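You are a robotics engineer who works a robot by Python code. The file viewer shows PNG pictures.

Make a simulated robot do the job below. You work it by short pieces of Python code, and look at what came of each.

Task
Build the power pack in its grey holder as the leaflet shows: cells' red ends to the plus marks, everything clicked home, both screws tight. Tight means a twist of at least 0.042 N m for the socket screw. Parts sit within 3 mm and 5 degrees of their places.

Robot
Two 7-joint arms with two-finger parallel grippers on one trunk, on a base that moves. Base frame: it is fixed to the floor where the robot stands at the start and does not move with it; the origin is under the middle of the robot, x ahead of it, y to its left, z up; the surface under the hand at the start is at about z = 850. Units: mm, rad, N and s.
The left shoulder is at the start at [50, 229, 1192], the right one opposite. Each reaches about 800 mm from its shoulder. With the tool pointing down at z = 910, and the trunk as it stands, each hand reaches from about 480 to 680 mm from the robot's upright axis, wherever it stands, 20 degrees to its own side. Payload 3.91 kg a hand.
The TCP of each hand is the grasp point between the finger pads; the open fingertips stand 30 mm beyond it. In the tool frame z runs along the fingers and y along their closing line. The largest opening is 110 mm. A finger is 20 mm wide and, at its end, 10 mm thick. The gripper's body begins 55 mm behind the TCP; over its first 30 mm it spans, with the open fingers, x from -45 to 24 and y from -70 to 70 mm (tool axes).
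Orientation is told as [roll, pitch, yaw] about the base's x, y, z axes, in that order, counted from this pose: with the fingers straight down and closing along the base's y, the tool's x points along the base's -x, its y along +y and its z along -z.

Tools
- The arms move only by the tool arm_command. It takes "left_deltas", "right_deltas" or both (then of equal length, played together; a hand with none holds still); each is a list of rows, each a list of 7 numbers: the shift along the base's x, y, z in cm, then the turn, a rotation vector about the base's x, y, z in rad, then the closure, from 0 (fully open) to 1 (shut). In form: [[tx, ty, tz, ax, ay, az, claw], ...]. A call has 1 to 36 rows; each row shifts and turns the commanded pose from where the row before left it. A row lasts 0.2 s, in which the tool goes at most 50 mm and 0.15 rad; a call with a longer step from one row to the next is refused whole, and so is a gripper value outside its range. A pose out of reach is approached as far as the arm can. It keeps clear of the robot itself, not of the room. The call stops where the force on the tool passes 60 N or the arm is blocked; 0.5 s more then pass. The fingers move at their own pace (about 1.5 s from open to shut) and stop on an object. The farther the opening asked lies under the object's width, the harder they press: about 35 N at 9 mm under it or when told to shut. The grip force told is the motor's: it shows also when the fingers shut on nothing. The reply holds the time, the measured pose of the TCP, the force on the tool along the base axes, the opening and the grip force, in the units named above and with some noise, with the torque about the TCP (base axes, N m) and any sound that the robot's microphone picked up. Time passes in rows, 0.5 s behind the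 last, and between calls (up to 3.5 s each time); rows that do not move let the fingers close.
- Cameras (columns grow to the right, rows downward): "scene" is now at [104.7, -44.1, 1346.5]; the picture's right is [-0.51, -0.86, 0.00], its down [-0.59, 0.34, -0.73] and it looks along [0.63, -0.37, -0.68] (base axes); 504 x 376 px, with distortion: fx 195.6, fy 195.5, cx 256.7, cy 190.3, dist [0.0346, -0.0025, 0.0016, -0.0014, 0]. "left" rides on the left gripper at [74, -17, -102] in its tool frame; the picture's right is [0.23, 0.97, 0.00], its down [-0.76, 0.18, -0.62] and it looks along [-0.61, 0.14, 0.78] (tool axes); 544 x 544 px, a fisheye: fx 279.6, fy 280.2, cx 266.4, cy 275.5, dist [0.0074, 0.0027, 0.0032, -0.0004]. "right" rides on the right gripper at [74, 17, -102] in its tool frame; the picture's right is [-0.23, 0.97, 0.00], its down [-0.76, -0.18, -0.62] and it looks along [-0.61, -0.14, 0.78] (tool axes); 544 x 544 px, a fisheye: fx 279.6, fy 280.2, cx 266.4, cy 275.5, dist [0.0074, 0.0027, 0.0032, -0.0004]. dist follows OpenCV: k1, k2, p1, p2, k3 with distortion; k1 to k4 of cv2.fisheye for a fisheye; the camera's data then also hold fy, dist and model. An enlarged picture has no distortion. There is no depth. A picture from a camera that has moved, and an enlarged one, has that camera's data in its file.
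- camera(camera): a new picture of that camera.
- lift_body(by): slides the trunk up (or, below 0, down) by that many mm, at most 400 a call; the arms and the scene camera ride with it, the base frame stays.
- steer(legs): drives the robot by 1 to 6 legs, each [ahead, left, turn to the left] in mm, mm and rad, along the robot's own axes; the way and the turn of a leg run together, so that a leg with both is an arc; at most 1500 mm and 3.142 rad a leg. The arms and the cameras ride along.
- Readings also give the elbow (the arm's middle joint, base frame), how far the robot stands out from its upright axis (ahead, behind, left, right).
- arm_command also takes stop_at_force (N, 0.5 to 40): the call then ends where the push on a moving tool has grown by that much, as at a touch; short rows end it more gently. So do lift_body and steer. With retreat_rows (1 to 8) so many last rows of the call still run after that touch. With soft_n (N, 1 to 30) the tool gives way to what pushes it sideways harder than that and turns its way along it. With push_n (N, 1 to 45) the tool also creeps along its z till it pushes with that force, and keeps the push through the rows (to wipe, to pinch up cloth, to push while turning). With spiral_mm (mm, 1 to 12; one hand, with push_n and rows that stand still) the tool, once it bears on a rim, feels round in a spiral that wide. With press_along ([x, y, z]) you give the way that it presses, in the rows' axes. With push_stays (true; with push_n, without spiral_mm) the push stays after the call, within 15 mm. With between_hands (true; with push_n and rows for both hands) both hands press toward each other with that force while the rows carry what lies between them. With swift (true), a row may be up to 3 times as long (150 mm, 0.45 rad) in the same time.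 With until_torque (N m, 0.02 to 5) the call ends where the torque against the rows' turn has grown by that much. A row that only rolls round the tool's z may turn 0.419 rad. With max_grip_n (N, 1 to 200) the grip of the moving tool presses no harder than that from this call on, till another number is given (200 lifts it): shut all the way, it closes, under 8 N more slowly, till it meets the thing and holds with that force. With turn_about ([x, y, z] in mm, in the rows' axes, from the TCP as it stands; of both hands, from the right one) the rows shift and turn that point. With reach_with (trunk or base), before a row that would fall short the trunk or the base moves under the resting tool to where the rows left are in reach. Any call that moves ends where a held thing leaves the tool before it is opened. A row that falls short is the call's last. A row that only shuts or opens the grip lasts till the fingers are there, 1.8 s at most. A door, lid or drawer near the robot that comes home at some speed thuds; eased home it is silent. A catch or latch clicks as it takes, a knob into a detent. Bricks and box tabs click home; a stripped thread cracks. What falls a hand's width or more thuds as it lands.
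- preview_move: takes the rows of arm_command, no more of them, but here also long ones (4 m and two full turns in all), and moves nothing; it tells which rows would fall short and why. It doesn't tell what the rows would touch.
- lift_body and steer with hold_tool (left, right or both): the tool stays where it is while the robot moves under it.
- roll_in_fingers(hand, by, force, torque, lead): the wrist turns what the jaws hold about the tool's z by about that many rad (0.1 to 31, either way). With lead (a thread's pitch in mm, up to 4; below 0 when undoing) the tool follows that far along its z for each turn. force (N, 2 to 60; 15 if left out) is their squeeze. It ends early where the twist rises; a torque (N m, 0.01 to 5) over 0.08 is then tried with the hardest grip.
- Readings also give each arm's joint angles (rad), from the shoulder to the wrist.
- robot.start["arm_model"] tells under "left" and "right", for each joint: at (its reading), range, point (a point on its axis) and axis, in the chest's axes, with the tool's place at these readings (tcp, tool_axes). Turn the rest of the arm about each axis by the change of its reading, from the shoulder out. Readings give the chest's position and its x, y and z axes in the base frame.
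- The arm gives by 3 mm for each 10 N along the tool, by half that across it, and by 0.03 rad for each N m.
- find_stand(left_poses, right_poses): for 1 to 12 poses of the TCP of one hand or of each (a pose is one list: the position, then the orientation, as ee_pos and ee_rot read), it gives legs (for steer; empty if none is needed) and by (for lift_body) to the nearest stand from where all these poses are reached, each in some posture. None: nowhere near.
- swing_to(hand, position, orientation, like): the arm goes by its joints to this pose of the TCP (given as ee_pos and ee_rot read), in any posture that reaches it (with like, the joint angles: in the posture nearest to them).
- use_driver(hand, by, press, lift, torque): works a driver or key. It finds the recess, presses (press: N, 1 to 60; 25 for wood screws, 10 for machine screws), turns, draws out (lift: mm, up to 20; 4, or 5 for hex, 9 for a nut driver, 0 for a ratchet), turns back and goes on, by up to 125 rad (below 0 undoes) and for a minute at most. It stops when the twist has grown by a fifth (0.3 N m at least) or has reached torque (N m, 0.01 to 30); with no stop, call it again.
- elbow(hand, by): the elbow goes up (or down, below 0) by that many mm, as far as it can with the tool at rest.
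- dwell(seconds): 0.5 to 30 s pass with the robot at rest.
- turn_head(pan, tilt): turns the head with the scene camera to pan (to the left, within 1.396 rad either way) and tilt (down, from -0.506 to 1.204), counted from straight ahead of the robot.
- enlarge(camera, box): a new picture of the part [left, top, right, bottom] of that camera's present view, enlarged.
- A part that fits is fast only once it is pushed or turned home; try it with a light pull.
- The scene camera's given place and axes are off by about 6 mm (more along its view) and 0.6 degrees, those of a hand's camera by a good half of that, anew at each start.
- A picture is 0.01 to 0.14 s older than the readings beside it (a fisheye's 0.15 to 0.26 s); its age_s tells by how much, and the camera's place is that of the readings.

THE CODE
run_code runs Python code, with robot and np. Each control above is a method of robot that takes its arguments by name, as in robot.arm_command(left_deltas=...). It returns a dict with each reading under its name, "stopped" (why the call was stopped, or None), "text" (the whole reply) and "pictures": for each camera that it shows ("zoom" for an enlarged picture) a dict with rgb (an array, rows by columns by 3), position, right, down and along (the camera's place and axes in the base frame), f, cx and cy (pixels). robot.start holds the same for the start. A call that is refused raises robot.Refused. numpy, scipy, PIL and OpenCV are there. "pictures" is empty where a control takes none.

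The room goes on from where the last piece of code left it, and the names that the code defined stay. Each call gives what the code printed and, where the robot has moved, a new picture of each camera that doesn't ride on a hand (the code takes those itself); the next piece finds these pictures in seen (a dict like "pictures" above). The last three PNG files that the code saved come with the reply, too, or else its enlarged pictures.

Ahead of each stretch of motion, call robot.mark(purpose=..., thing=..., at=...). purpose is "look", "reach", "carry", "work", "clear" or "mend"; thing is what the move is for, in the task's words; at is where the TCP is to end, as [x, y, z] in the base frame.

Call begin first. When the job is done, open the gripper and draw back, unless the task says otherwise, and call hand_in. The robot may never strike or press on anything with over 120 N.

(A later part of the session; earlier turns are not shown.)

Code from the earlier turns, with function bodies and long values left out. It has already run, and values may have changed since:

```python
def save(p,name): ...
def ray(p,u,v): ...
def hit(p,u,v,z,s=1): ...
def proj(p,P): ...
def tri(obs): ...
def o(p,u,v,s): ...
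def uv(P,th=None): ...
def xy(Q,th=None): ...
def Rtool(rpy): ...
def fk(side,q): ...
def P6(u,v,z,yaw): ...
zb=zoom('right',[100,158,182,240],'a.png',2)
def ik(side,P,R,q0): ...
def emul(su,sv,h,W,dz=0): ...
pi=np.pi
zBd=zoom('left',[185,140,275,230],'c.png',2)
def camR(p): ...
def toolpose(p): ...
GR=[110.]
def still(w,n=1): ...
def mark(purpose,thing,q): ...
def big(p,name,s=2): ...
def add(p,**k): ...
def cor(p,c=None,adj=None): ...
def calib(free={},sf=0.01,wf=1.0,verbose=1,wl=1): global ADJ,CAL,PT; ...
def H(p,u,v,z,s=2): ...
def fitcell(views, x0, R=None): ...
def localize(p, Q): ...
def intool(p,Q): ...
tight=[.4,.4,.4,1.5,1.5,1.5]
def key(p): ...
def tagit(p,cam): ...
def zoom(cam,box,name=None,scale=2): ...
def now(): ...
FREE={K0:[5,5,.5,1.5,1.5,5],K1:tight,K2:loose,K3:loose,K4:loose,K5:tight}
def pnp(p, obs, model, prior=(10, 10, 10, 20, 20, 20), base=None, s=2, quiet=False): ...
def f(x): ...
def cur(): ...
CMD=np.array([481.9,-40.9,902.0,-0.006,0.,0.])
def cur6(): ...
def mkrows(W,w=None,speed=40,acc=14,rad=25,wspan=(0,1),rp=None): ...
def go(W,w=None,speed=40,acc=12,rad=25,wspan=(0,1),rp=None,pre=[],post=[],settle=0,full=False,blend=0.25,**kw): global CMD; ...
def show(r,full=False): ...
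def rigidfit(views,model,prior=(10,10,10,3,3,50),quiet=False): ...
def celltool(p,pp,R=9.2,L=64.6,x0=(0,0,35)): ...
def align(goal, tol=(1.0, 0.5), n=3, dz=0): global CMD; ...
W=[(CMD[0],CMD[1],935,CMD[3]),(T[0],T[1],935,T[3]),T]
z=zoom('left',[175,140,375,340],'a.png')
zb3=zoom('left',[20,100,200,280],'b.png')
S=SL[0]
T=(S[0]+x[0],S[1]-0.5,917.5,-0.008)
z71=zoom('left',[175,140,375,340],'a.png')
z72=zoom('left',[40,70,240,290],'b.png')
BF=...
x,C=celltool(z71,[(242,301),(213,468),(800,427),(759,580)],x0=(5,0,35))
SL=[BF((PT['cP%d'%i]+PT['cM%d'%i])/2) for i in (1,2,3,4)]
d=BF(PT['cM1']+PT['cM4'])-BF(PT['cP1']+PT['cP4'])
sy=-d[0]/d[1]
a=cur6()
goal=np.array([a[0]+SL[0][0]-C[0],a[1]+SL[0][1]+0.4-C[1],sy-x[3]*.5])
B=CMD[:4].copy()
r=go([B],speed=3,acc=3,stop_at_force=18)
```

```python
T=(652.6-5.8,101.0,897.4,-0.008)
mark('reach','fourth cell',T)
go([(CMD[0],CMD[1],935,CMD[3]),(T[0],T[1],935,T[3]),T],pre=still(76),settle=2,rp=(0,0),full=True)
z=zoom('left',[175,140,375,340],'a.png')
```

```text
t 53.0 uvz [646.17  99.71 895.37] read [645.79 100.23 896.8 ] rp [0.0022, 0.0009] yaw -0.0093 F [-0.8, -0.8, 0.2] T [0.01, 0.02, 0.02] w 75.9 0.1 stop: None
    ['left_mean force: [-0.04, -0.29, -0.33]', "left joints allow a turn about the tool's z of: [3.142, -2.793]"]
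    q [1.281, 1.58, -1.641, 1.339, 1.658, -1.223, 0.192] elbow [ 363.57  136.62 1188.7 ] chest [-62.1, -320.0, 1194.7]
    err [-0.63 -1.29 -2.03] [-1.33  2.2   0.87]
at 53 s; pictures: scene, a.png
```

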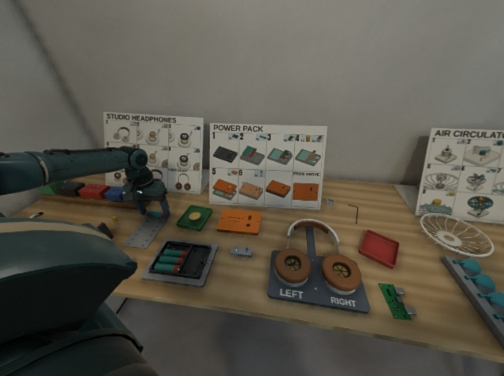

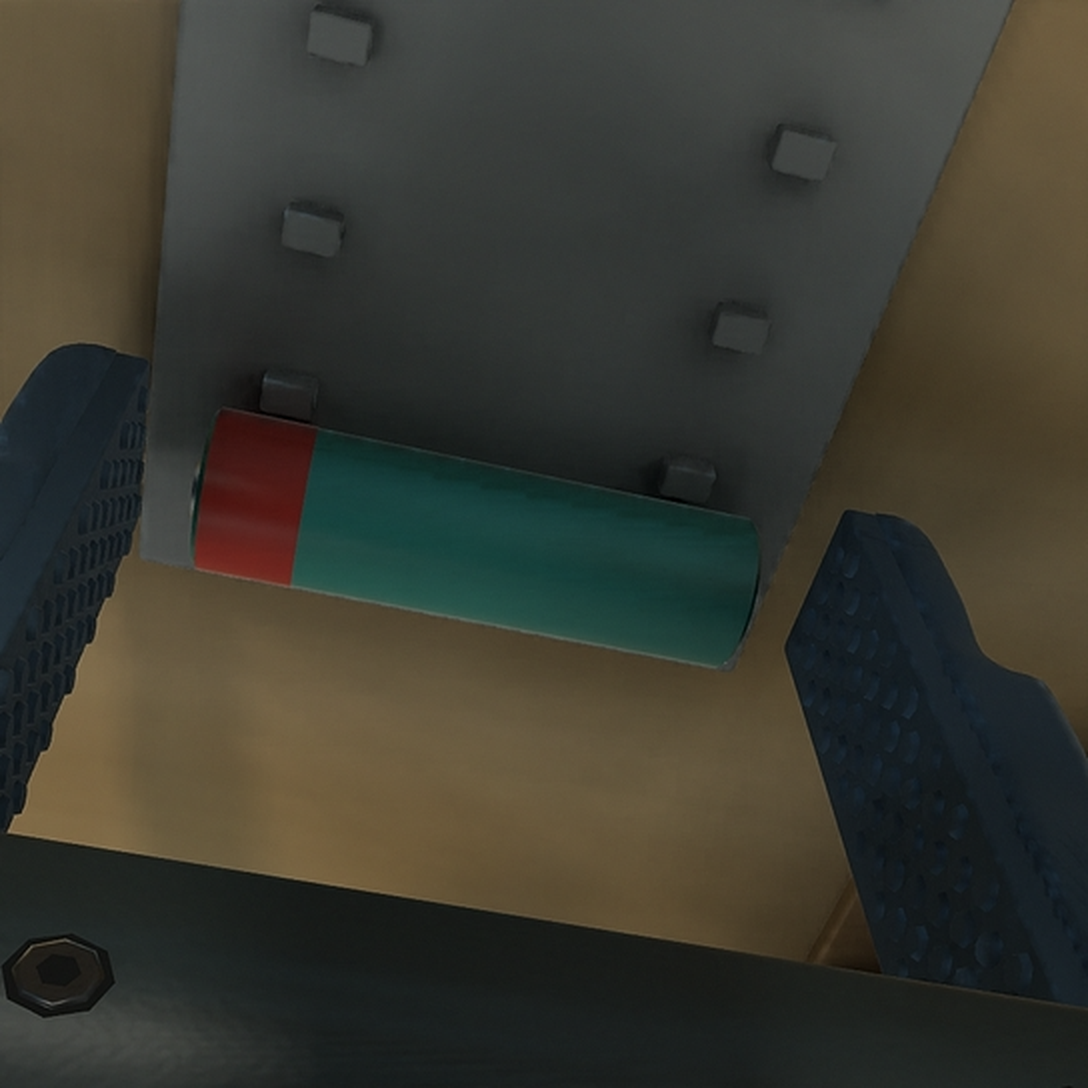

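```python
x,C=celltool(z,[(221,406),(193,565),(756,522),(722,666)],x0=(-5,0,35));print(x,C)
mark('reach','fourth cell',CMD)
if x[2]<34.2 or x[0]>-4.8: go([CMD[:4]+[min(0,-5.6-x[0]),0,max(0,35.5-x[2]),0]],post=still(0))
else: r=robot.arm_command(left_deltas=still(0));show(r);GR[0]=0
off=C[0]-cur6()[0]
S=SL[3];T=(S[0]-off,S[1]-1.2,917,-0.008)
mark('carry','fourth cell',T);go([(CMD[0],CMD[1],935,CMD[3]),(T[0],T[1],935,T[3]),T],settle=2,rad=20,rp=(0,0))
z81=zoom('left',[175,140,375,340],'a.png');z82=zoom('left',[90,40,290,240],'b.png')
```

```text
[-6.687, 0.303, 35.528, -0.005, 0.004] [652.83 100.03 859.84]
t 54.1 uvz [646.09  99.98 895.6 ] read [645.76 100.54 897.  ] rp [0.0022, 0.0005] yaw -0.0093 F [0.7, 0.3, -0.4] T [0.0, -0.04, 0.01] w 63.9 34.7 stop: None
    ['left_mean force: [-0.23, 0.1, -0.19]']
t 56.4 uvz [521.84 -42.93 916.91] read [520.17 -42.22 917.1 ] rp [0.0018, 0.0016] yaw -0.0104 F [1.0, -0.6, 0.7] T [-0.01, 0.01, -0.03] w 63.9 35.2 stop: None
    ['left_mean force: [0.07, 0.23, -0.37]']
    err [ 0.51 -1.52 -0.09] [-2.44  1.82  1.59]
at 56 s; pictures: scene, a.png, b.png
```

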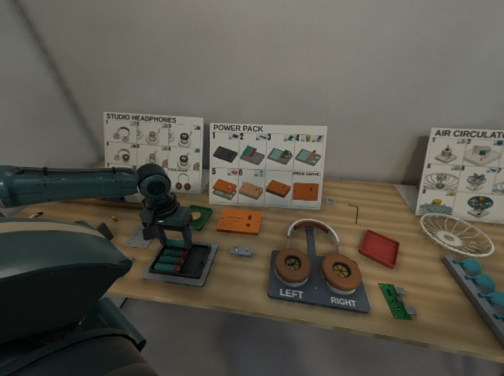

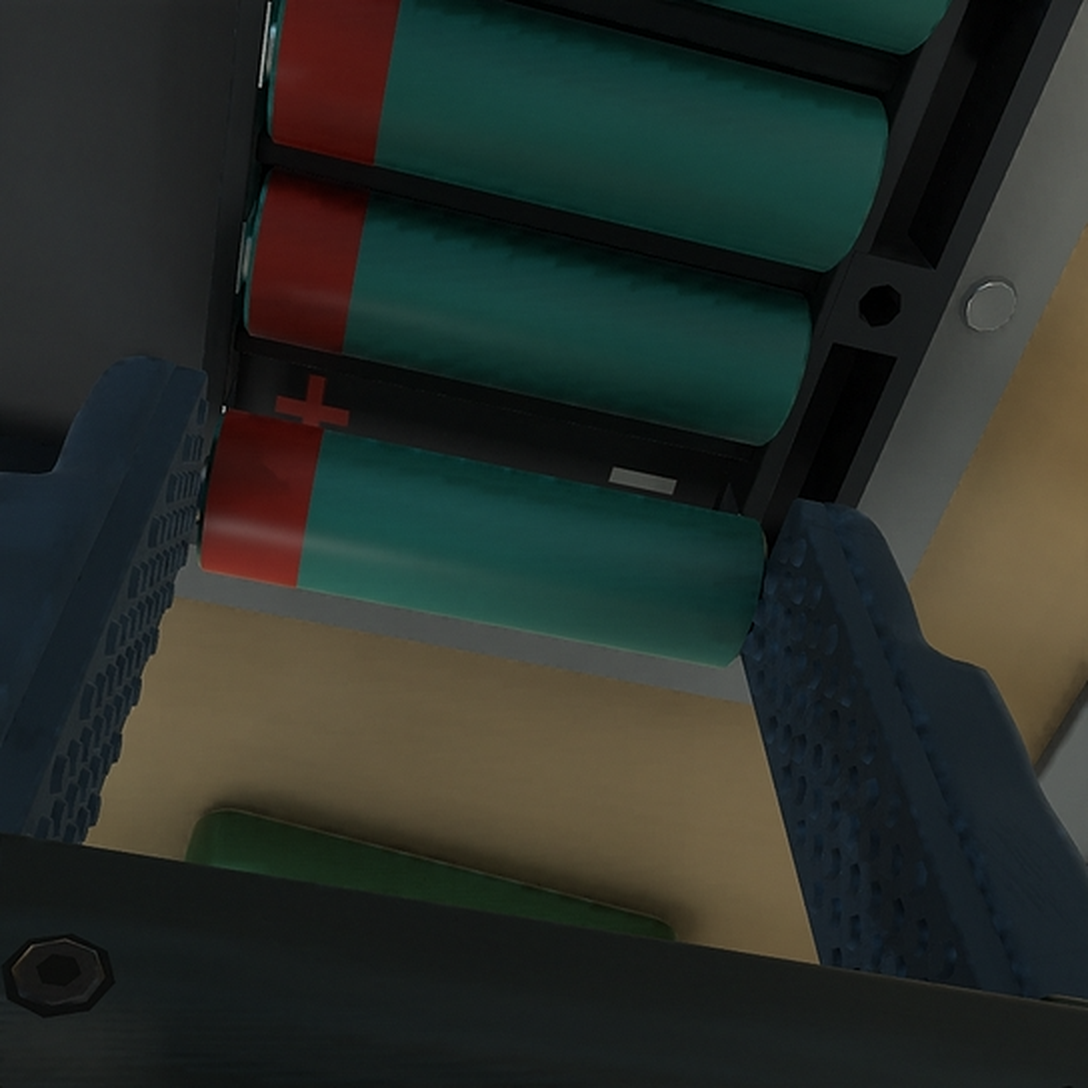

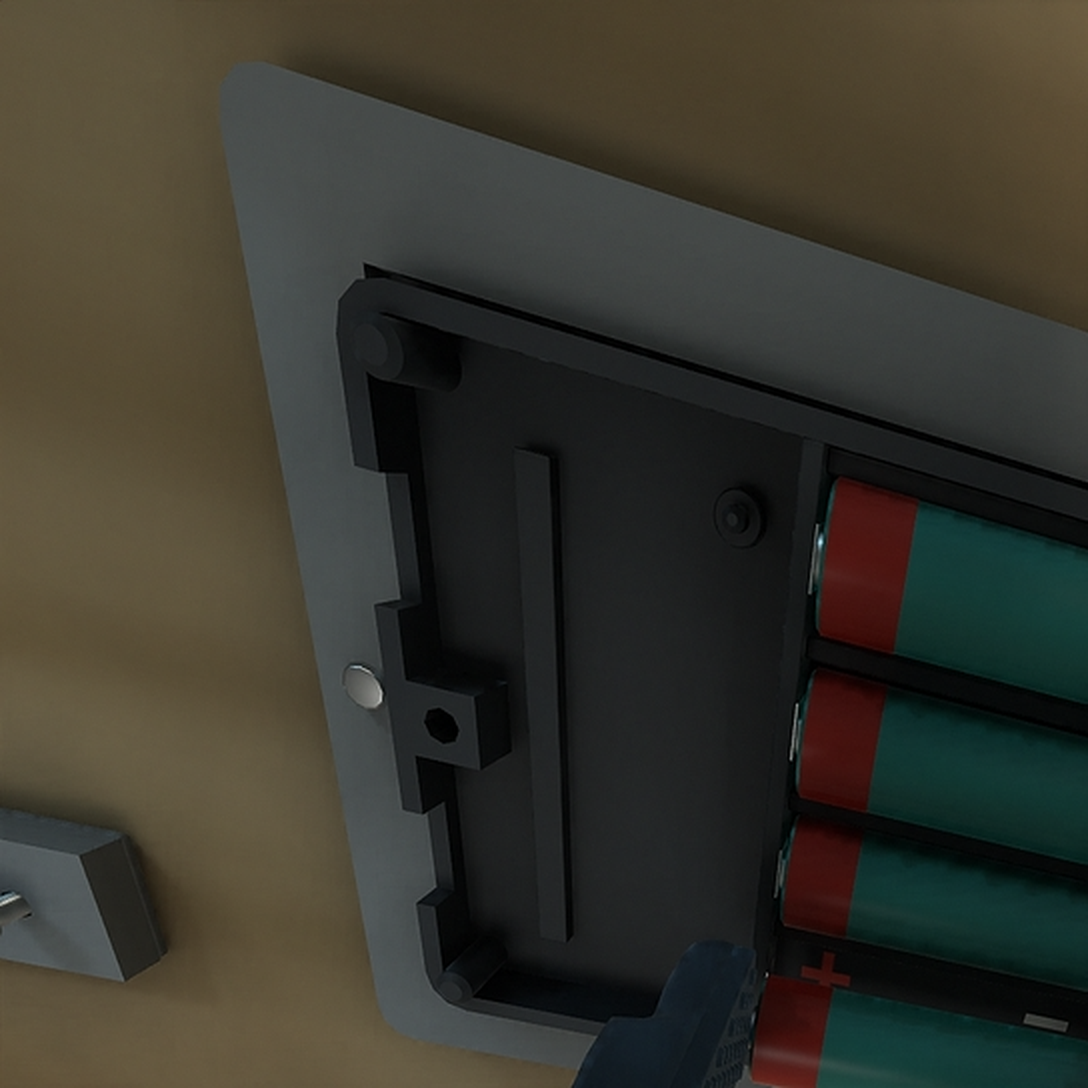

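```python
BF=rigidfit([(z81,dict(p4=(313,410),m4=(642,480),holeL=(880,305),cP2=(264,44))),(z82,dict(holeR=(441,725),postRn=(370,344),postRf=(450,990),pinN=(733,519),cP1=(814,559)))],PT)
x,C=celltool(z81,[(226,408),(198,566),(764,522),(729,666)],x0=(-5,0,35));print(x,C)
SL=[BF((PT['cP%d'%i]+PT['cM%d'%i])/2) for i in (1,2,3,4)];d=BF(PT['cM1']+PT['cM4'])-BF(PT['cP1']+PT['cP4']);sy=-d[0]/d[1];print(SL[3],sy)
a=cur6();goal=np.array([a[0]+SL[3][0]-C[0],a[1]+SL[3][1]+0.4-C[1],sy-x[3]*.5]);print(goal,a)
assert np.abs(goal[:2]-a[:2]).max()<3
mark('carry','fourth cell',[goal[0],goal[1],917]);align(goal,tol=(1.3,0.9),n=1)
B=CMD[:4].copy();B[2]=893
mark('work','fourth cell',[B[0],B[1],900]); r=go([B],speed=3,acc=3,stop_at_force=18)
zoom('left',[175,140,375,340],'a.png');zs=zoom('scene',[150,240,200,277],'c.png')
```

```text
fit [ 1.14 -1.95  0.01 -2.6   0.05 -0.16] res [-0.5  2.   0.3 -0.6  0.4  0.2 -0.1  0.1 -0.5  0.9  1.9 -1.1  2.7 -2.
 -1.5 -0.4 -0.9  0.5]
[-6.315, 0.945, 34.985, 0.001, 0.0] [528.11 -41.99 881.92]
[528.34 -42.42 867.96] -0.005625189474213741
[522.07 -42.97  -0.01] [521.84 -42.93 916.91  -0.01   0.     0.  ]
aligned off by [-0.235, 0.032, -0.004]
t 58.4 uvz [522.35 -42.65 899.83] read [521.76 -41.87 898.5 ] rp [0.0, -0.0031] yaw -0.0089 F [1.7, 3.2, 16.8] T [-0.01, 0.08, 0.02] w 63.8 35.1 stop: None
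    ['heard: snap']
at 58 s; pictures: scene, a.png, c.png
```

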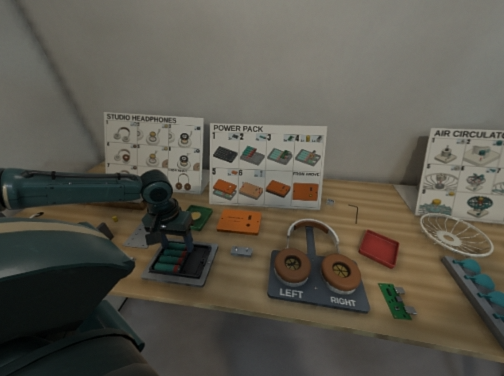

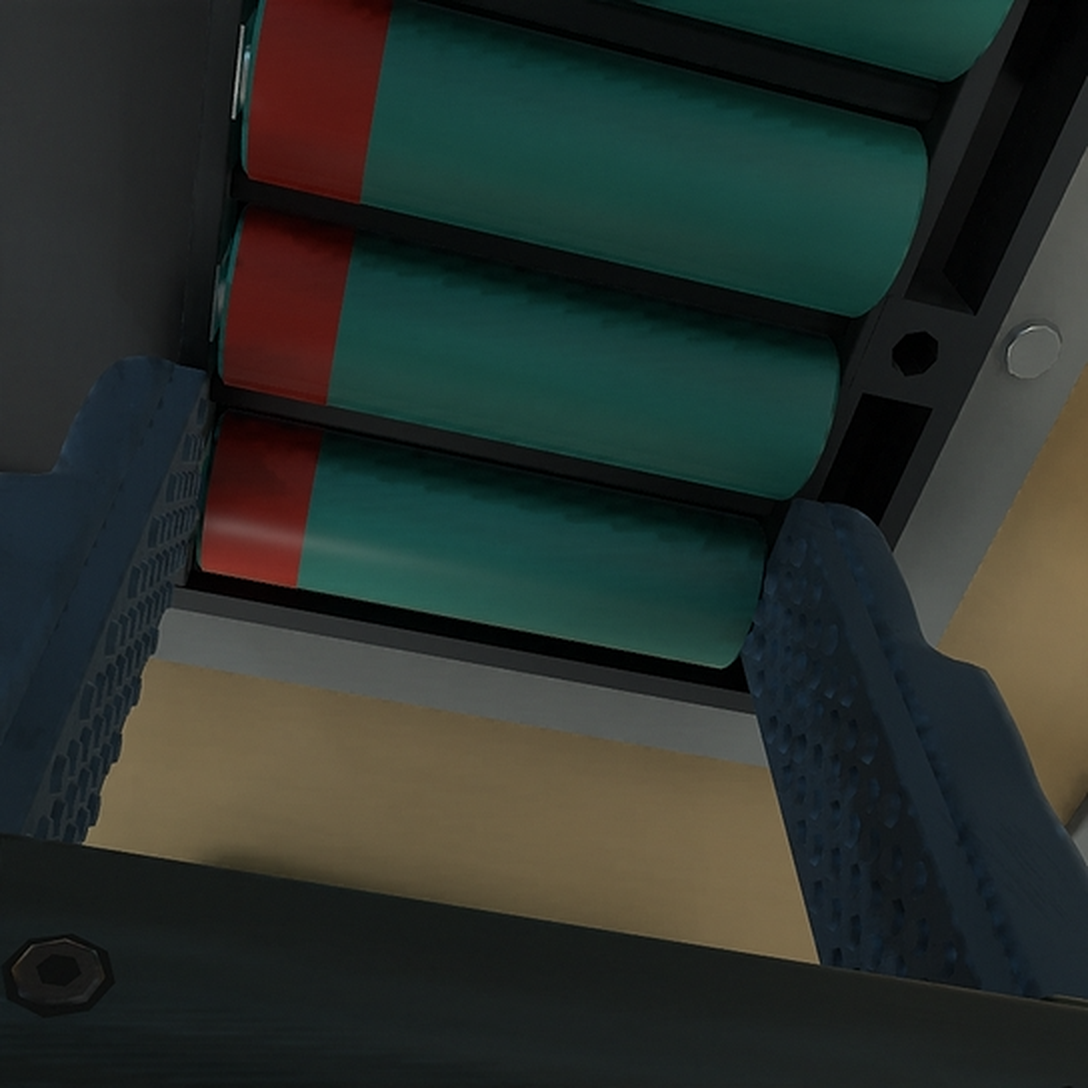

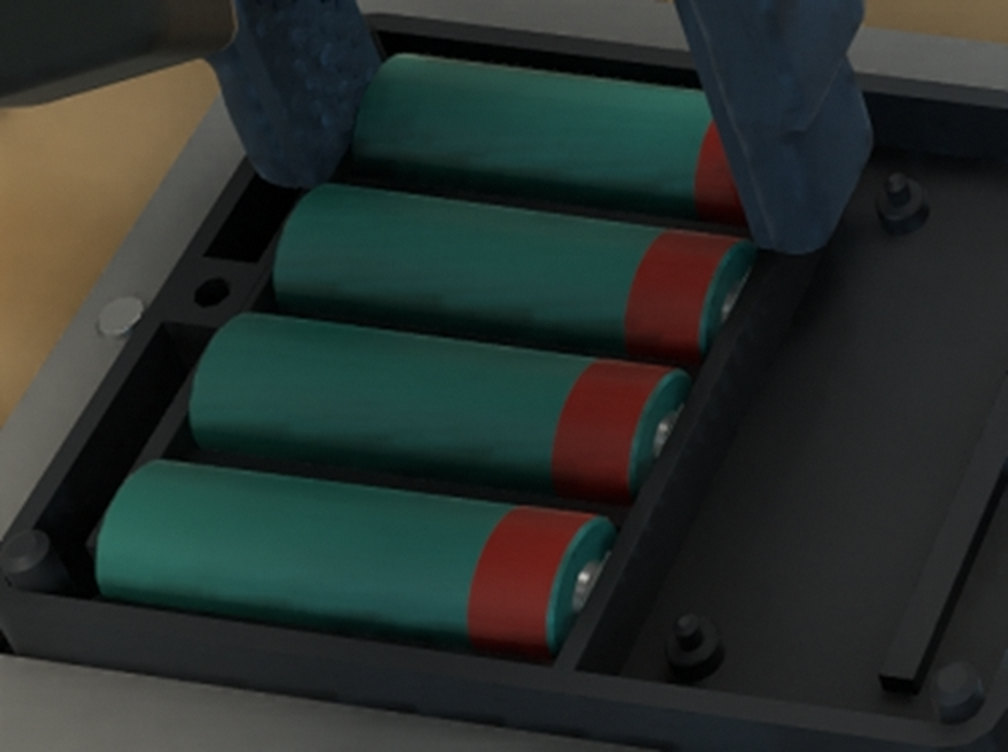

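```python
bl=dict(c1=(372,346),c2=(652,246),c3=(866,826),c4=(615,903),hN=(629,301),hF=(819,804))
BM={n:H(zBd,*x,851.6) for n,x in bl.items()}
br=dict(c1=(408,290),c2=(724,317),c3=(828,892),c4=(555,871),hN=(689,355),hF=(787,859))
_,zbq=pnp(zb,br,BM,prior=(4,4,4,6,6,6))
up=dict(a1=[(303,486),(292,390)],a2=[(450,433),(462,402)],a3=[(493,537),(490,513)],a4=[(351,587),(323,499)],b1=[(448,794),(389,721)],b2=[(585,752),(544,731)],b3=[(623,841),(569,827)],b4=[(488,884),(414,815)],
 stem=[(598,471),(611,494)],sw2=[(619,422),(647,456)],sw3=[(640,482),(660,518)],ind=[(561,644),(540,631)],hd1=[(667,675),(647,698)],hd2=[(696,666),(679,699)],hd3=[(736,773),(703,808)],hd4=[(708,781),(668,805)])
for n,(a,b) in up.items():
    X,e=tri([o(cor(zBd),*a,2),o(zbq,*b,2)]);BM[n]=uv(X)
d=BM['hF']-BM['hN'];by=np.arctan2(d[1],d[0]);b0=(BM['hF']+BM['hN'])/2;print(by,b0,np.linalg.norm(d))
BL={n:uv(Q-b0,by) for n,Q in BM.items()}
for n in BL: print(n,BM[n],BL[n])
d=PT['pinF']-PT['pinN'];p0=(PT['pinF']+PT['pinN'])/2;py=-0.0057;print(d,p0)
for n in ['postRn','postRf','holeR','railN','cP2']: print(n,uv(PT[n]-p0,py),PT[n][2])
for n,x,zz in [('wallin',(378,470),868.5),('wallin2',(400,602),868.5),('boss',(477,697),868.5),('boss2',(479,769),868.5),('n3',(420,813),868.5),('n4',(437,907),868.5)]:
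    Q=uv(hit(cor(z82,adj={}),*x,zz,2)); print(n,uv(Q-BF(p0),py))
```

```text
pnp [ 0.15  1.34 -2.52 10.46 -4.22  3.87] res [ 0.4 -0.8 -0.6  0.1  0.2  0.8  1.2  0.6  0.1  0.2 -1.7 -1.2]
0.08637584109644068 [ 464.41 -598.69  851.6 ] 69.56974953133904
c1 [ 427.56 -634.7   851.6 ] [-39.82 -32.7    0.  ]
c2 [ 424.25 -597.03  851.6 ] [-39.86   5.12   0.  ]
c3 [ 503.68 -590.14  851.6 ] [39.87  5.13  0.  ]
c4 [ 506.84 -627.68  851.6 ] [ 39.77 -32.55   0.  ]
hN [ 429.75 -601.69  851.6 ] [-34.78   0.     0.  ]
hF [ 499.06 -595.69  851.6 ] [34.78  0.    0.  ]
a1 [ 440.01 -647.49  858.48] [-28.51 -46.51   6.88]
a2 [ 437.98 -627.18  858.44] [-28.79 -26.1    6.84]
a3 [ 451.82 -626.11  858.19] [-14.91 -26.23   6.59]
a4 [ 453.39 -646.03  858.99] [-15.07 -46.21   7.39]
b1 [ 483.28 -643.31  858.65] [ 14.95 -46.08   7.05]
b2 [ 482.23 -623.84  857.09] [ 15.59 -26.6    5.49]
b3 [ 495.72 -622.36  857.63] [ 29.15 -26.29   6.03]
b4 [ 496.98 -642.31  858.72] [ 28.68 -46.27   7.12]
stem [ 446.65 -610.5   858.53] [-18.71 -10.23   6.93]
sw2 [ 442.31 -606.72  855.31] [-22.71  -6.1    3.71]
sw3 [ 450.4  -606.36  854.64] [-14.61  -6.43   3.04]
ind [ 467.11 -622.05  858.09] [  0.68 -23.51   6.49]
hd1 [ 474.67 -609.8   857.25] [  9.27 -11.95   5.65]
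hd2 [ 474.58 -605.9   856.44] [ 9.51 -8.06  4.84]
hd3 [ 490.66 -604.82  855.65] [25.63 -8.38  4.05]
hd4 [ 489.89 -608.53  857.87] [ 24.54 -12.     6.27]
[69.91 -0.35  0.29] [493.31 -85.31 863.75]
postRn [-42.89 -41.62   9.46] 873.2027516269493
postRf [ 41.91 -41.48   9.9 ] 873.6406813882148
holeR [  0.06 -40.82   4.65] 868.3966933505668
railN [-35.71 -28.97  -6.18] 857.5684507725844
cP2 [-10.91  12.07   4.2 ] 867.9476456382218
wallin [-30.09 -45.15   4.72]
wallin2 [-15.34 -44.5    4.72]
boss [ -5.26 -34.99   4.72]
boss2 [  5.15 -35.66   4.72]
n3 [ 14.13 -45.63   4.72]
n4 [ 29.77 -44.88   4.72]
at 58 s; pictures: none, as the robot has not moved
```

```python
def bpt(a,b,z,o_=None,y_=None): 
    o_=b0 if o_ is None else o_; y_=by if y_ is None else y_
    q=o_+xy([a,b,0],y_); return np.array([q[0],q[1],z])
G=bpt(0,-25.5,903);T=(G[0],G[1],903,by-pi/2)
mark('clear','fourth cell',[CMD[0],CMD[1],900])
r=robot.arm_command(left_deltas=[[0,0,.6,0,0,0,1]]+still(74));CMD[2]+=6;GR[0]=74;show(r)
W=[(CMD[0],CMD[1],945,CMD[3]),(490,-230,990,-.5),(470,-560,985,T[3]+.1),(T[0],T[1],950,T[3]),T]
print(robot.preview_move(left_deltas=mkrows(W,rad=40)[0])['text'])
mark('reach','board',T);go(W,w=67,wspan=(.3,1),rad=40,settle=2,rp=(0,0),full=True)
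z9=zoom('left',[165,90,385,310],'a.png');zs9=zoom('scene',[360,260,444,323],'b.png')
```

```text
t 59.0 uvz [520.82 -41.68 899.5 ] read [519.24 -42.84 901.  ] rp [0.0005, -0.0025] yaw -0.0085 F [-0.7, 0.6, 2.7] T [0.11, -0.04, -0.02] w 74.0 0.3 stop: None
every row is in reach
t 63.5 uvz [ 464.95 -625.62  903.32] read [ 465.57 -625.    903.4 ] rp [0.0052, 0.0009] yaw -1.4828 F [1.4, 0.6, 0.2] T [0.03, 0.0, -0.01] w 66.6 0.1 stop: None
    ['left_mean force: [0.12, -0.24, -0.56]', "left joints allow a turn about the tool's z of: [2.967, -2.967]"]
    q [1.388, -0.159, -1.644, 0.962, 1.442, -1.435, 0.113] elbow [ 449.68 -326.08 1138.1 ] chest [-62.1, -319.5, 1193.6]
    err [-1.66 -1.53  0.32] [1.6  5.23 0.89]
at 64 s; pictures: scene, a.png, b.png
```

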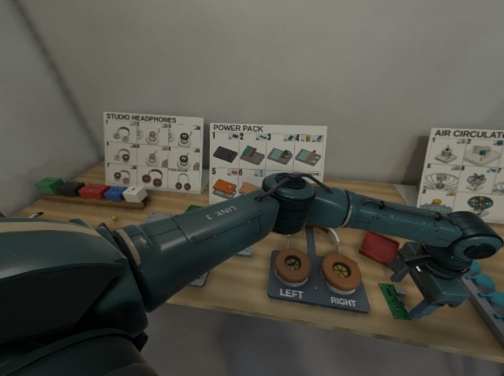

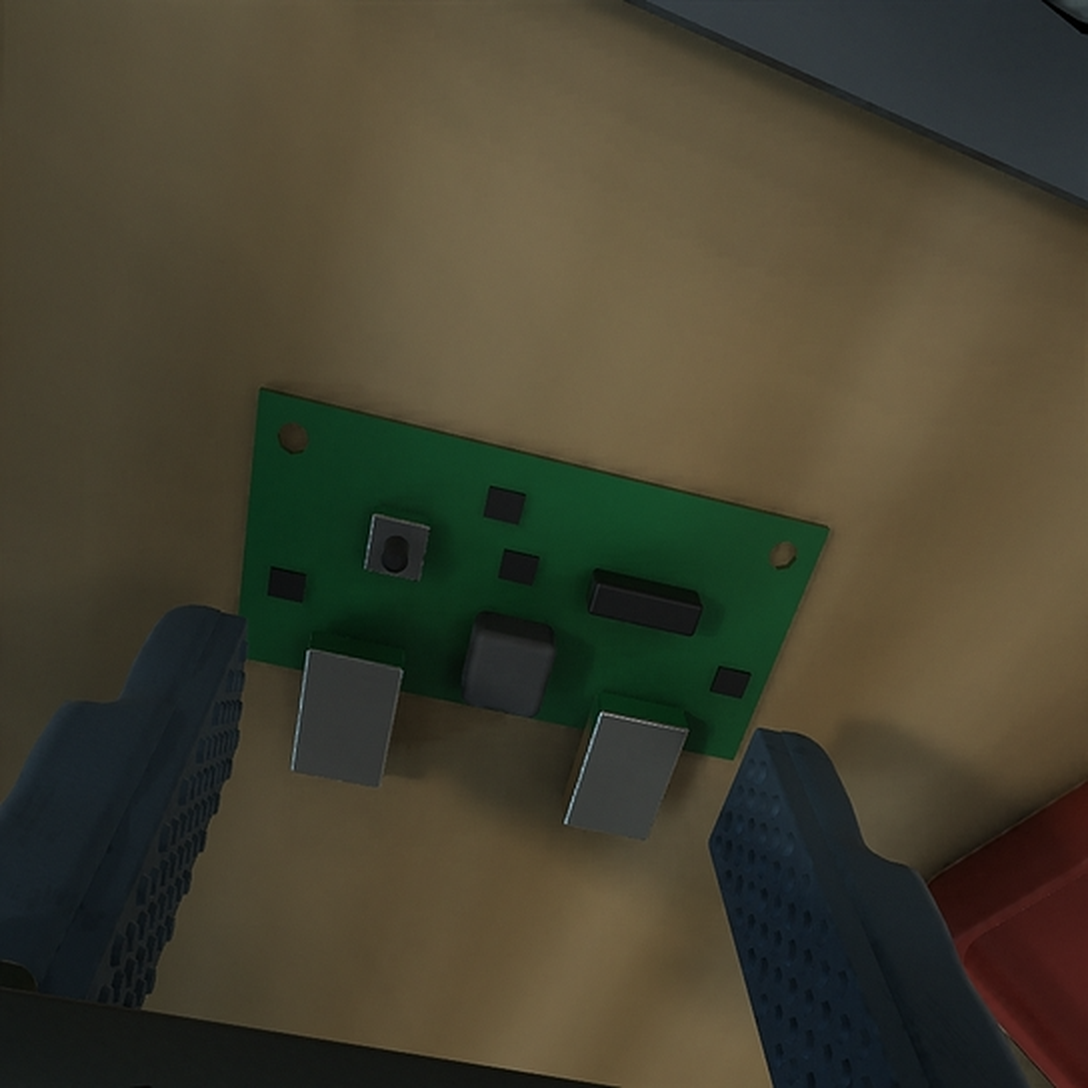

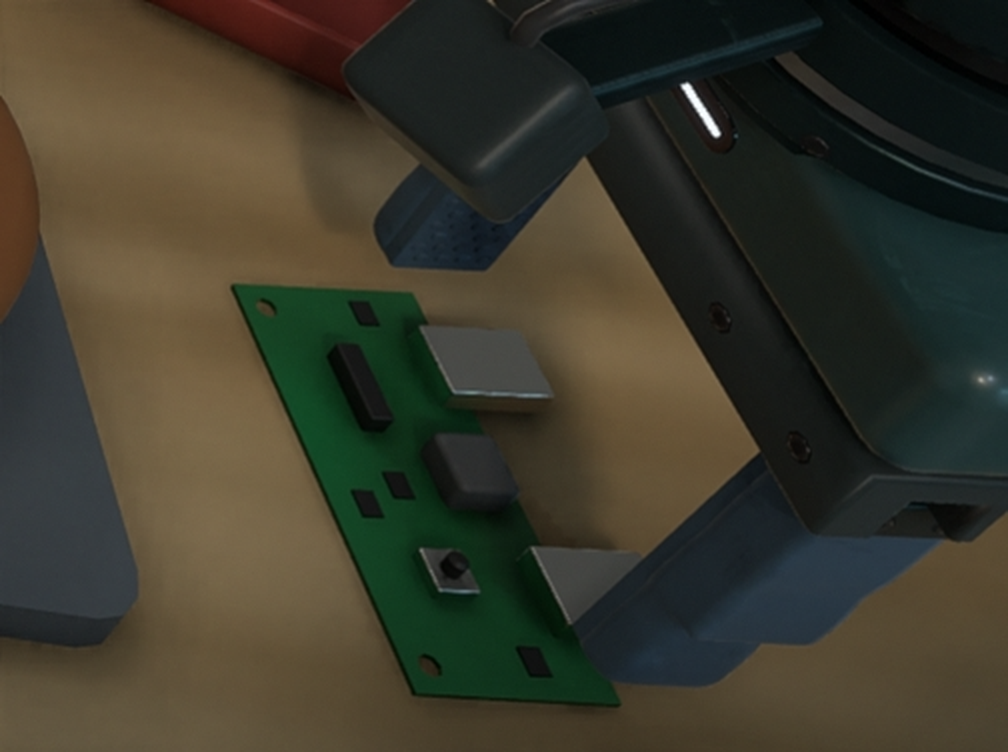

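```python
b9=dict(c2=(260,388),c3=(829,528),c4=(735,759),hN=(292,438),hF=(783,555),a1=(292,771),a2=(307,649),a3=(402,668),a4=(379,786),b1=(565,823),b2=(600,712),b3=(687,730),b4=(645,838),stem=(393,560),sw2=(372,513),sw3=(430,527),hd1=(588,612),hd2=(596,584),hd3=(703,607),hd4=(694,634))
for n,x in b9.items():
    a=bl[n] if n in bl else up[n][0]
    X,e=tri([o(cor(zBd),*a,2),o(cor(z9),*x,2)]);print(n,uv(X),e)
    BM[n]=uv(X)
d=BM['hF']-BM['hN'];by=np.arctan2(d[1],d[0]);b0=(BM['hF']+BM['hN'])/2;print(by,b0,np.linalg.norm(d))
for n in b9: BL[n]=uv(BM[n]-b0,by);print(n,BL[n])
```

```text
c2 [ 424.28 -597.25  851.95] [0.29, 0.29]
c3 [ 499.27 -588.74  861.76] [0.05, 0.05]
c4 [ 505.5  -626.97  854.62] [0.02, 0.02]
hN [ 429.51 -601.67  853.11] [0.25, 0.25]
hF [ 496.6  -594.81  857.61] [0.05, 0.05]
a1 [ 439.7  -647.04  859.98] [0.03, 0.03]
a2 [ 437.73 -626.78  860.16] [0.11, 0.11]
a3 [ 451.34 -625.8   859.64] [0.0, 0.0]
a4 [ 453.06 -645.57  860.12] [0.1, 0.1]
b1 [ 482.42 -642.67  860.86] [0.03, 0.03]
b2 [ 480.38 -622.5   862.19] [0.12, 0.12]
b3 [ 493.74 -621.43  861.87] [0.12, 0.12]
b4 [ 495.88 -641.67  860.64] [0.3, 0.3]
stem [ 445.93 -609.95  862.07] [0.26, 0.26]
sw2 [ 441.85 -606.29  857.99] [0.19, 0.19]
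sw3 [ 449.73 -605.98  857.28] [0.13, 0.13]
hd1 [ 473.32 -609.15  861.23] [0.13, 0.13]
hd2 [ 472.88 -605.03  861.59] [0.11, 0.11]
hd3 [ 488.54 -604.07  860.35] [0.08, 0.08]
hd4 [ 489.11 -608.22  859.7 ] [0.0, 0.0]
0.10200845757702785 [ 463.05 -598.24  855.36] 67.59918490471509
c2 [-38.48   4.93  -3.41]
c3 [37.    5.76  6.4 ]
c4 [ 39.3  -32.9   -0.74]
hN [-33.72   0.    -2.25]
hF [33.72  0.    2.25]
a1 [-28.2  -46.17   4.62]
a2 [-28.1  -25.81   4.8 ]
a3 [-14.46 -26.23   4.27]
a4 [-14.76 -46.07   4.76]
b1 [ 14.74 -46.17   5.5 ]
b2 [ 14.76 -25.9    6.83]
b3 [ 28.16 -26.2    6.5 ]
b4 [ 28.23 -46.55   5.27]
stem [-18.23  -9.91   6.71]
sw2 [-21.91  -5.85   2.63]
sw3 [-14.04  -6.35   1.91]
hd1 [  9.1  -11.9    5.87]
hd2 [ 9.08 -7.76  6.22]
hd3 [24.76 -8.39  4.99]
hd4 [ 24.91 -12.58   4.34]
at 64 s; pictures: none, as the robot has not moved
```

```python
by=0.0864;b0=np.array([464.41,-598.69,851.6])
BL=dict(hN=(-34.95,0,0),hF=(34.95,0,0),c1=(-40,-32.8,0),c2=(-40,5.1,0),c3=(40,5.1,0),c4=(40,-32.8,0))
BM={n:b0+xy(q,by) for n,q in BL.items()}
F=rigidfit([(z9,{n:b9[n] for n in ['c2','c3','c4','hN','hF']})],BM,prior=(10,10,10,1,1,50))
BM={n:F(q) for n,q in BM.items()};b0=F(b0);by+=F.x[5]/1000;print(b0,by)
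_,sq=pnp(zs9,dict(c3=(232,285),c4=(412,293),c2=(413,693),c1=(620,703),hF=(266,308),hN=(430,665)),BM,prior=(8,8,8,8,8,8))
for n,x in dict(a3=(530,547),b2=(448,393),b1=(553,397),b3=(418,325),b4=(514,329),stem=(455,561),sw2=(440,591),sw3=(420,547),hd2=(367,419),hd1=(391,419),hd3=(335,344),hd4=(357,344)).items():
    X,e=tri([o(sq,*x,2),o(cor(z9),*b9[n],2)]);BL[n]=uv(uv(X)-b0,by);print(n,BL[n],e)
```

```text
fit [-0.04 -0.96 -1.08 -0.03 -0.04 -0.8 ] res [-0.9  0.2  1.2 -0.2 -0.9 -0.   1.3  0.  -0.3 -0.1]
[ 464.38 -599.64  850.52] 0.08559737912658032
pnp [ 8.3  -5.16 -3.98  4.53 -5.03 -5.52] res [ 0.  -0.4 -0.4 -0.   1.2 -0.5 -0.   0.7  0.5  0.5 -1.5 -0.1]
a3 [-15.2  -26.1    6.86] [0.08, 0.08]
b2 [ 15.52 -26.8    5.15] [0.38, 0.38]
b1 [ 15.12 -46.62   6.62] [0.04, 0.04]
b3 [ 28.5  -25.73   7.74] [0.17, 0.17]
b4 [ 27.81 -44.56   9.3 ] [0.33, 0.33]
stem [-19.   -10.14   7.52] [0.32, 0.32]
sw2 [-23.1   -6.11   4.15] [0.13, 0.13]
sw3 [-15.09  -6.12   4.35] [0.13, 0.13]
hd2 [ 9.65 -8.23  4.13] [0.48, 0.48]
hd1 [  9.28 -12.05   5.6 ] [0.26, 0.26]
hd3 [25.1  -8.12  4.85] [0.06, 0.06]
hd4 [ 24.78 -11.89   6.04] [0.07, 0.07]
at 64 s; pictures: none, as the robot has not moved
```

```python
def aim(goal,k=0.6):
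    a=cur6(); g=np.array(goal,float); g[[0,1,3]]-=k*(a-CMD)[[0,1,3]]; return g
G=bpt(0,-25.5,882.3);T=aim([G[0],G[1],G[2],by-pi/2])
mark('reach','board',T);r=go([T],speed=5,acc=5,stop_at_force=4);print(G)
r=robot.arm_command(left_deltas=still(0));show(r);GR[0]=0
z10=zoom('left',[165,110,385,330],'a.png');zs=zoom('scene',[360,260,444,323],'b.png')
```

```text
t 64.9 uvz [ 467.72 -625.4   882.59] read [ 469.45 -624.43  882.7 ] rp [0.0055, 0.0001] yaw -1.4823 F [-0.8, 0.2, -0.4] T [0.0, -0.02, -0.02] w 66.6 0.0 stop: None
[ 466.56 -625.05  882.3 ]
t 65.9 uvz [ 467.58 -625.48  882.6 ] read [ 469.23 -624.41  882.7 ] rp [0.0053, -0.0001] yaw -1.4828 F [0.2, -0.3, -0.7] T [0.0, 0.02, -0.01] w 57.0 34.1 stop: None
    ['left_mean force: [-0.05, 0.01, 0.48]']
at 66 s; pictures: scene, a.png, b.png
```

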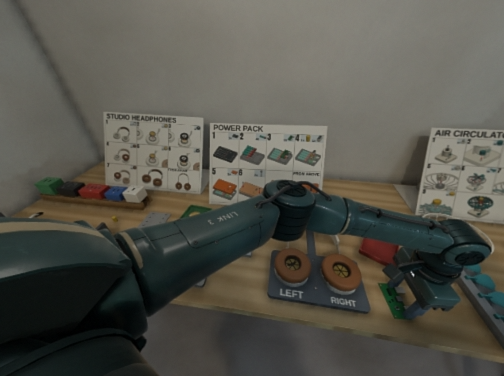

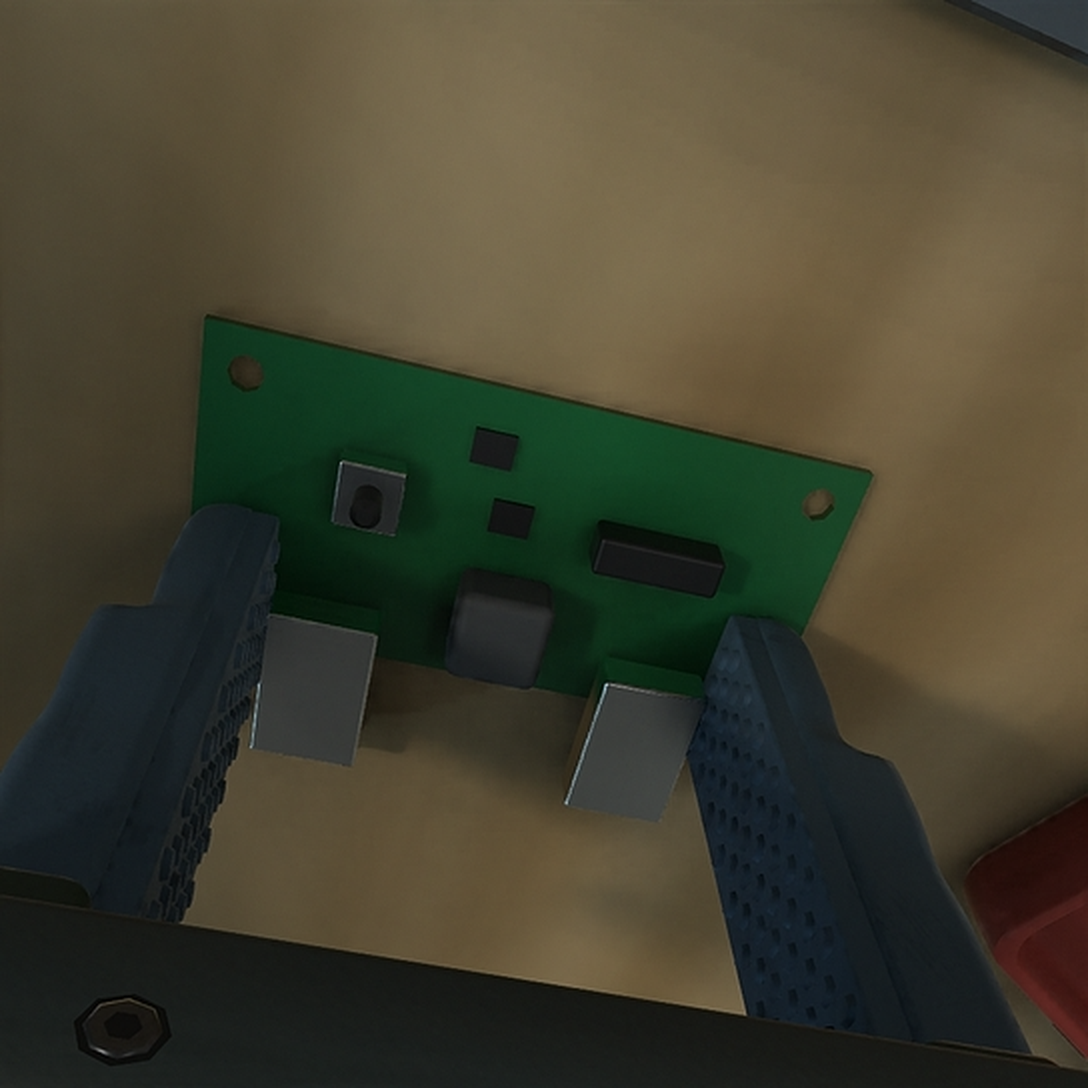

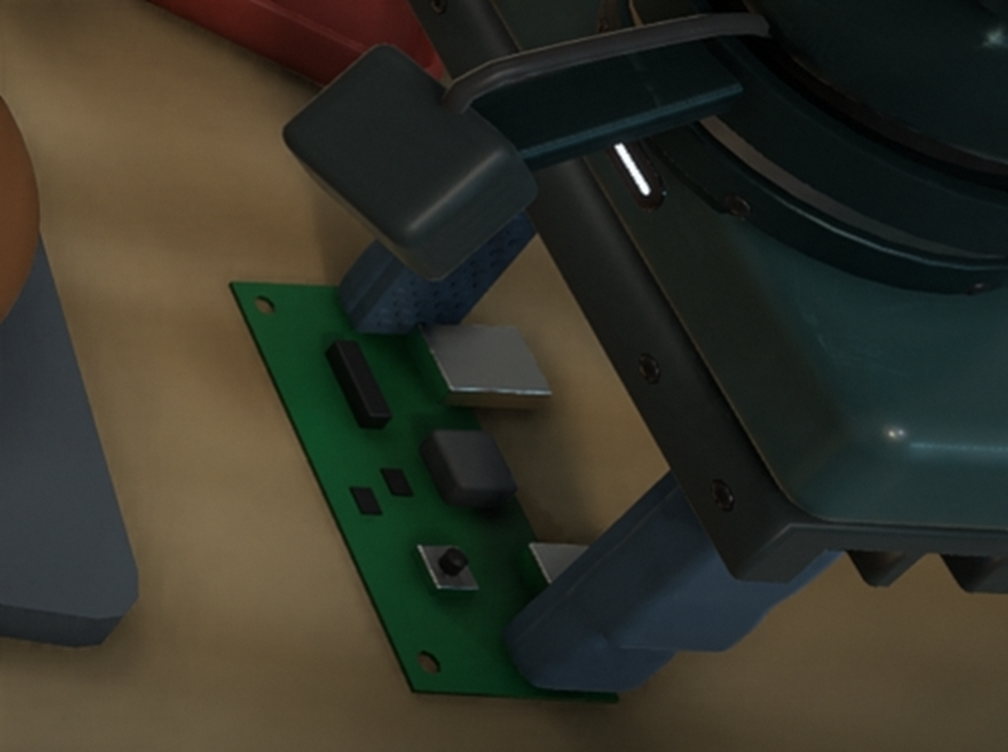

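```python
F=rigidfit([(z10,dict(c2=(206,317),c3=(873,473),hN=(246,373),hF=(818,505)))],BM,prior=(10,10,10,1,1,50))
P,R=toolpose(z10);bt=R.T@(xy(F(b0))-P);dyaw=by+F.x[5]/1000-cur6()[3];print(bt,dyaw-pi/2)
G=bpt(0,-bt[0],907,BF(p0),sy);T=(G[0],G[1],907,sy-dyaw);print(T)
W=[(CMD[0],CMD[1],950,CMD[3]),(470,-560,985,CMD[3]),(490,-260,985,T[3]),(T[0],T[1],940,T[3]),T]
mark('carry','board',T);go(W,rad=40,settle=2,full=True)
z11=zoom('left',[165,110,385,330],'a.png');zs=zoom('scene',[160,235,230,287],'b.png')
```

```text
fit [ 1.19 -0.46  0.48 -0.01 -0.01  1.99] res [-0.7 -0.3  0.2  0.6  0.8  0.4 -0.3 -0.8]
[25.46  0.06 31.6 ] -0.0003889412090616329
(np.float64(494.3035579706306), np.float64(-112.71725639198527), 907, np.float64(-1.5760325750600486))
t 70.0 uvz [ 493.15 -112.55  906.63] read [ 493.1  -111.43  906.3 ] rp [0.003, -0.001] yaw -1.573 F [-0.3, 0.3, -1.1] T [0.0, -0.01, -0.02] w 57.0 34.8 stop: None
    ['left_mean force: [-0.16, -0.31, -0.22]', "left joints allow a turn about the tool's z of: [2.443, -3.316]"]
    q [1.283, 1.606, -1.672, 2.262, 1.319, -1.267, -0.421] elbow [ 359.85  141.23 1190.2 ] chest [-63.0, -319.2, 1195.4]
    err [-1.15  0.16 -0.37] [ 3.03  1.69 -1.25]
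at 70 s; pictures: scene, a.png, b.png
```

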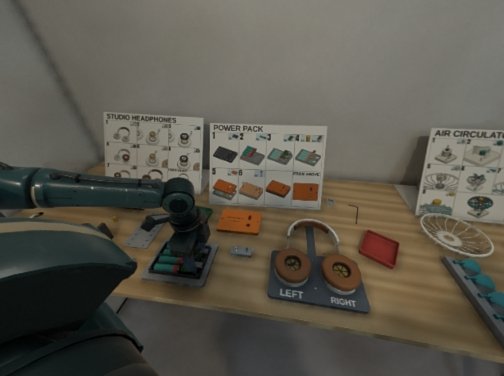

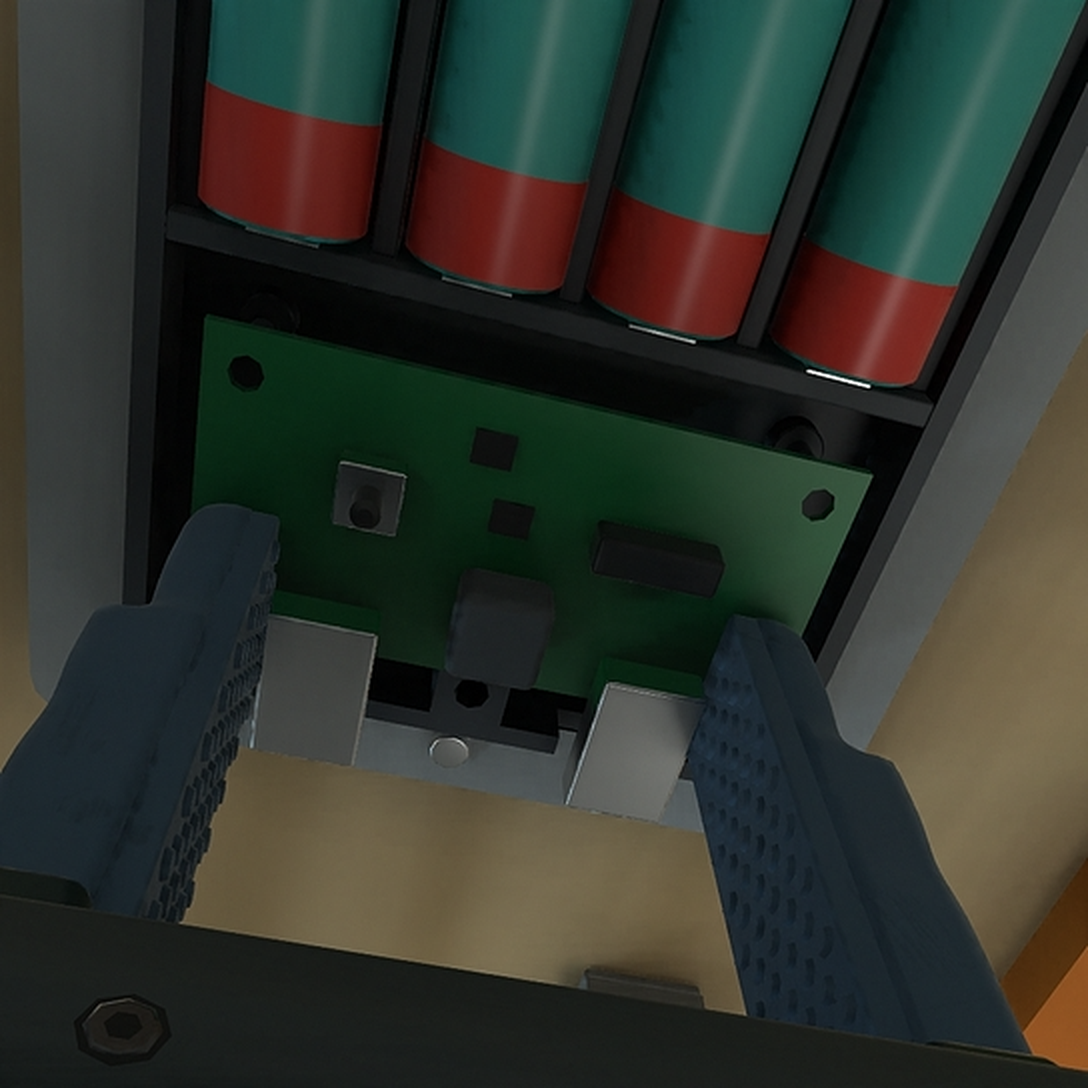

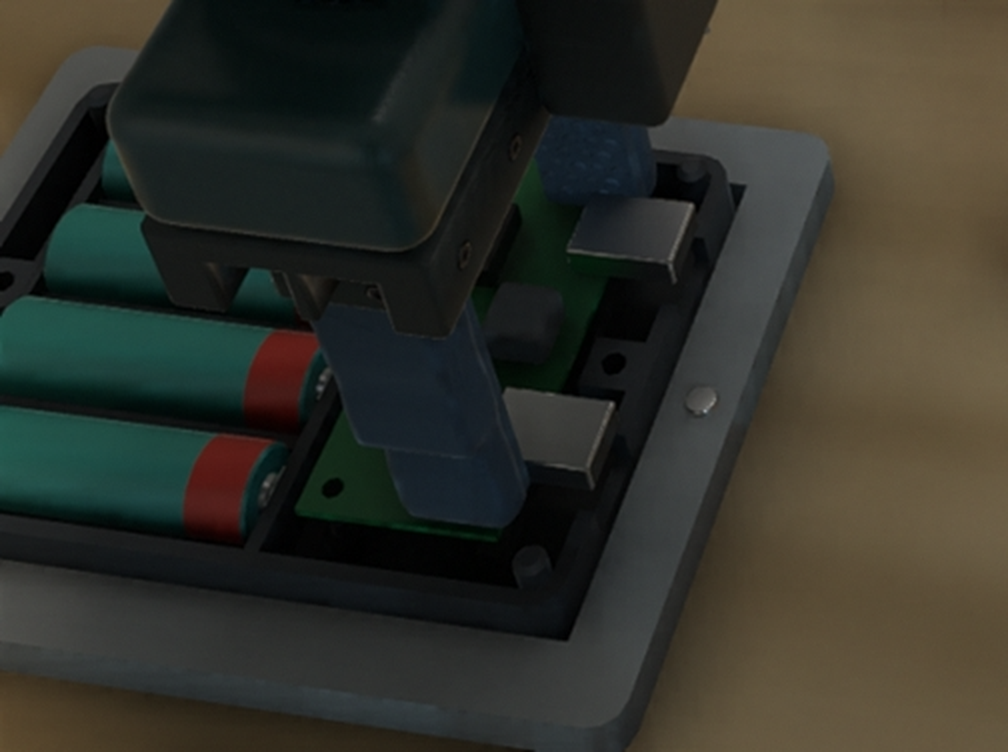

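```python
BF=rigidfit([(z11,dict(cP1=(281,237),cP2=(477,286),cP3=(662,334),cP4=(839,379),holeR=(470,693)))],PT)
def held(p,t): P,R=toolpose(p); return uv(P+R@np.array(t))
hN=held(z11,bt+[0,-34.95,0]);hF=held(z11,bt+[0,34.95,0])
print(BF(PT['pinN'])-hN,BF(PT['pinF'])-hF)
z12=zoom('left',[185,0,385,120],'a.png')
print({n:(proj(cor(z12),xy(BF(PT[n])))[0]*2+.5) for n in ['postLn','postLf','holeL']})
```

```text
fit [-0.19 -0.44  1.11  1.49  0.16 -1.29] res [ 1.  -1.  -0.6  0.5 -0.2 -0.2 -0.3 -0.2  0.3  1.2]
[ -0.25   1.53 -10.18] [ -0.24   1.25 -10.11]
{'postLn': array([232.55, 129.38]), 'postLf': array([1121.91,  497.21]), 'holeL': array([701.06, 362.76])}
at 70 s; pictures: a.png
```

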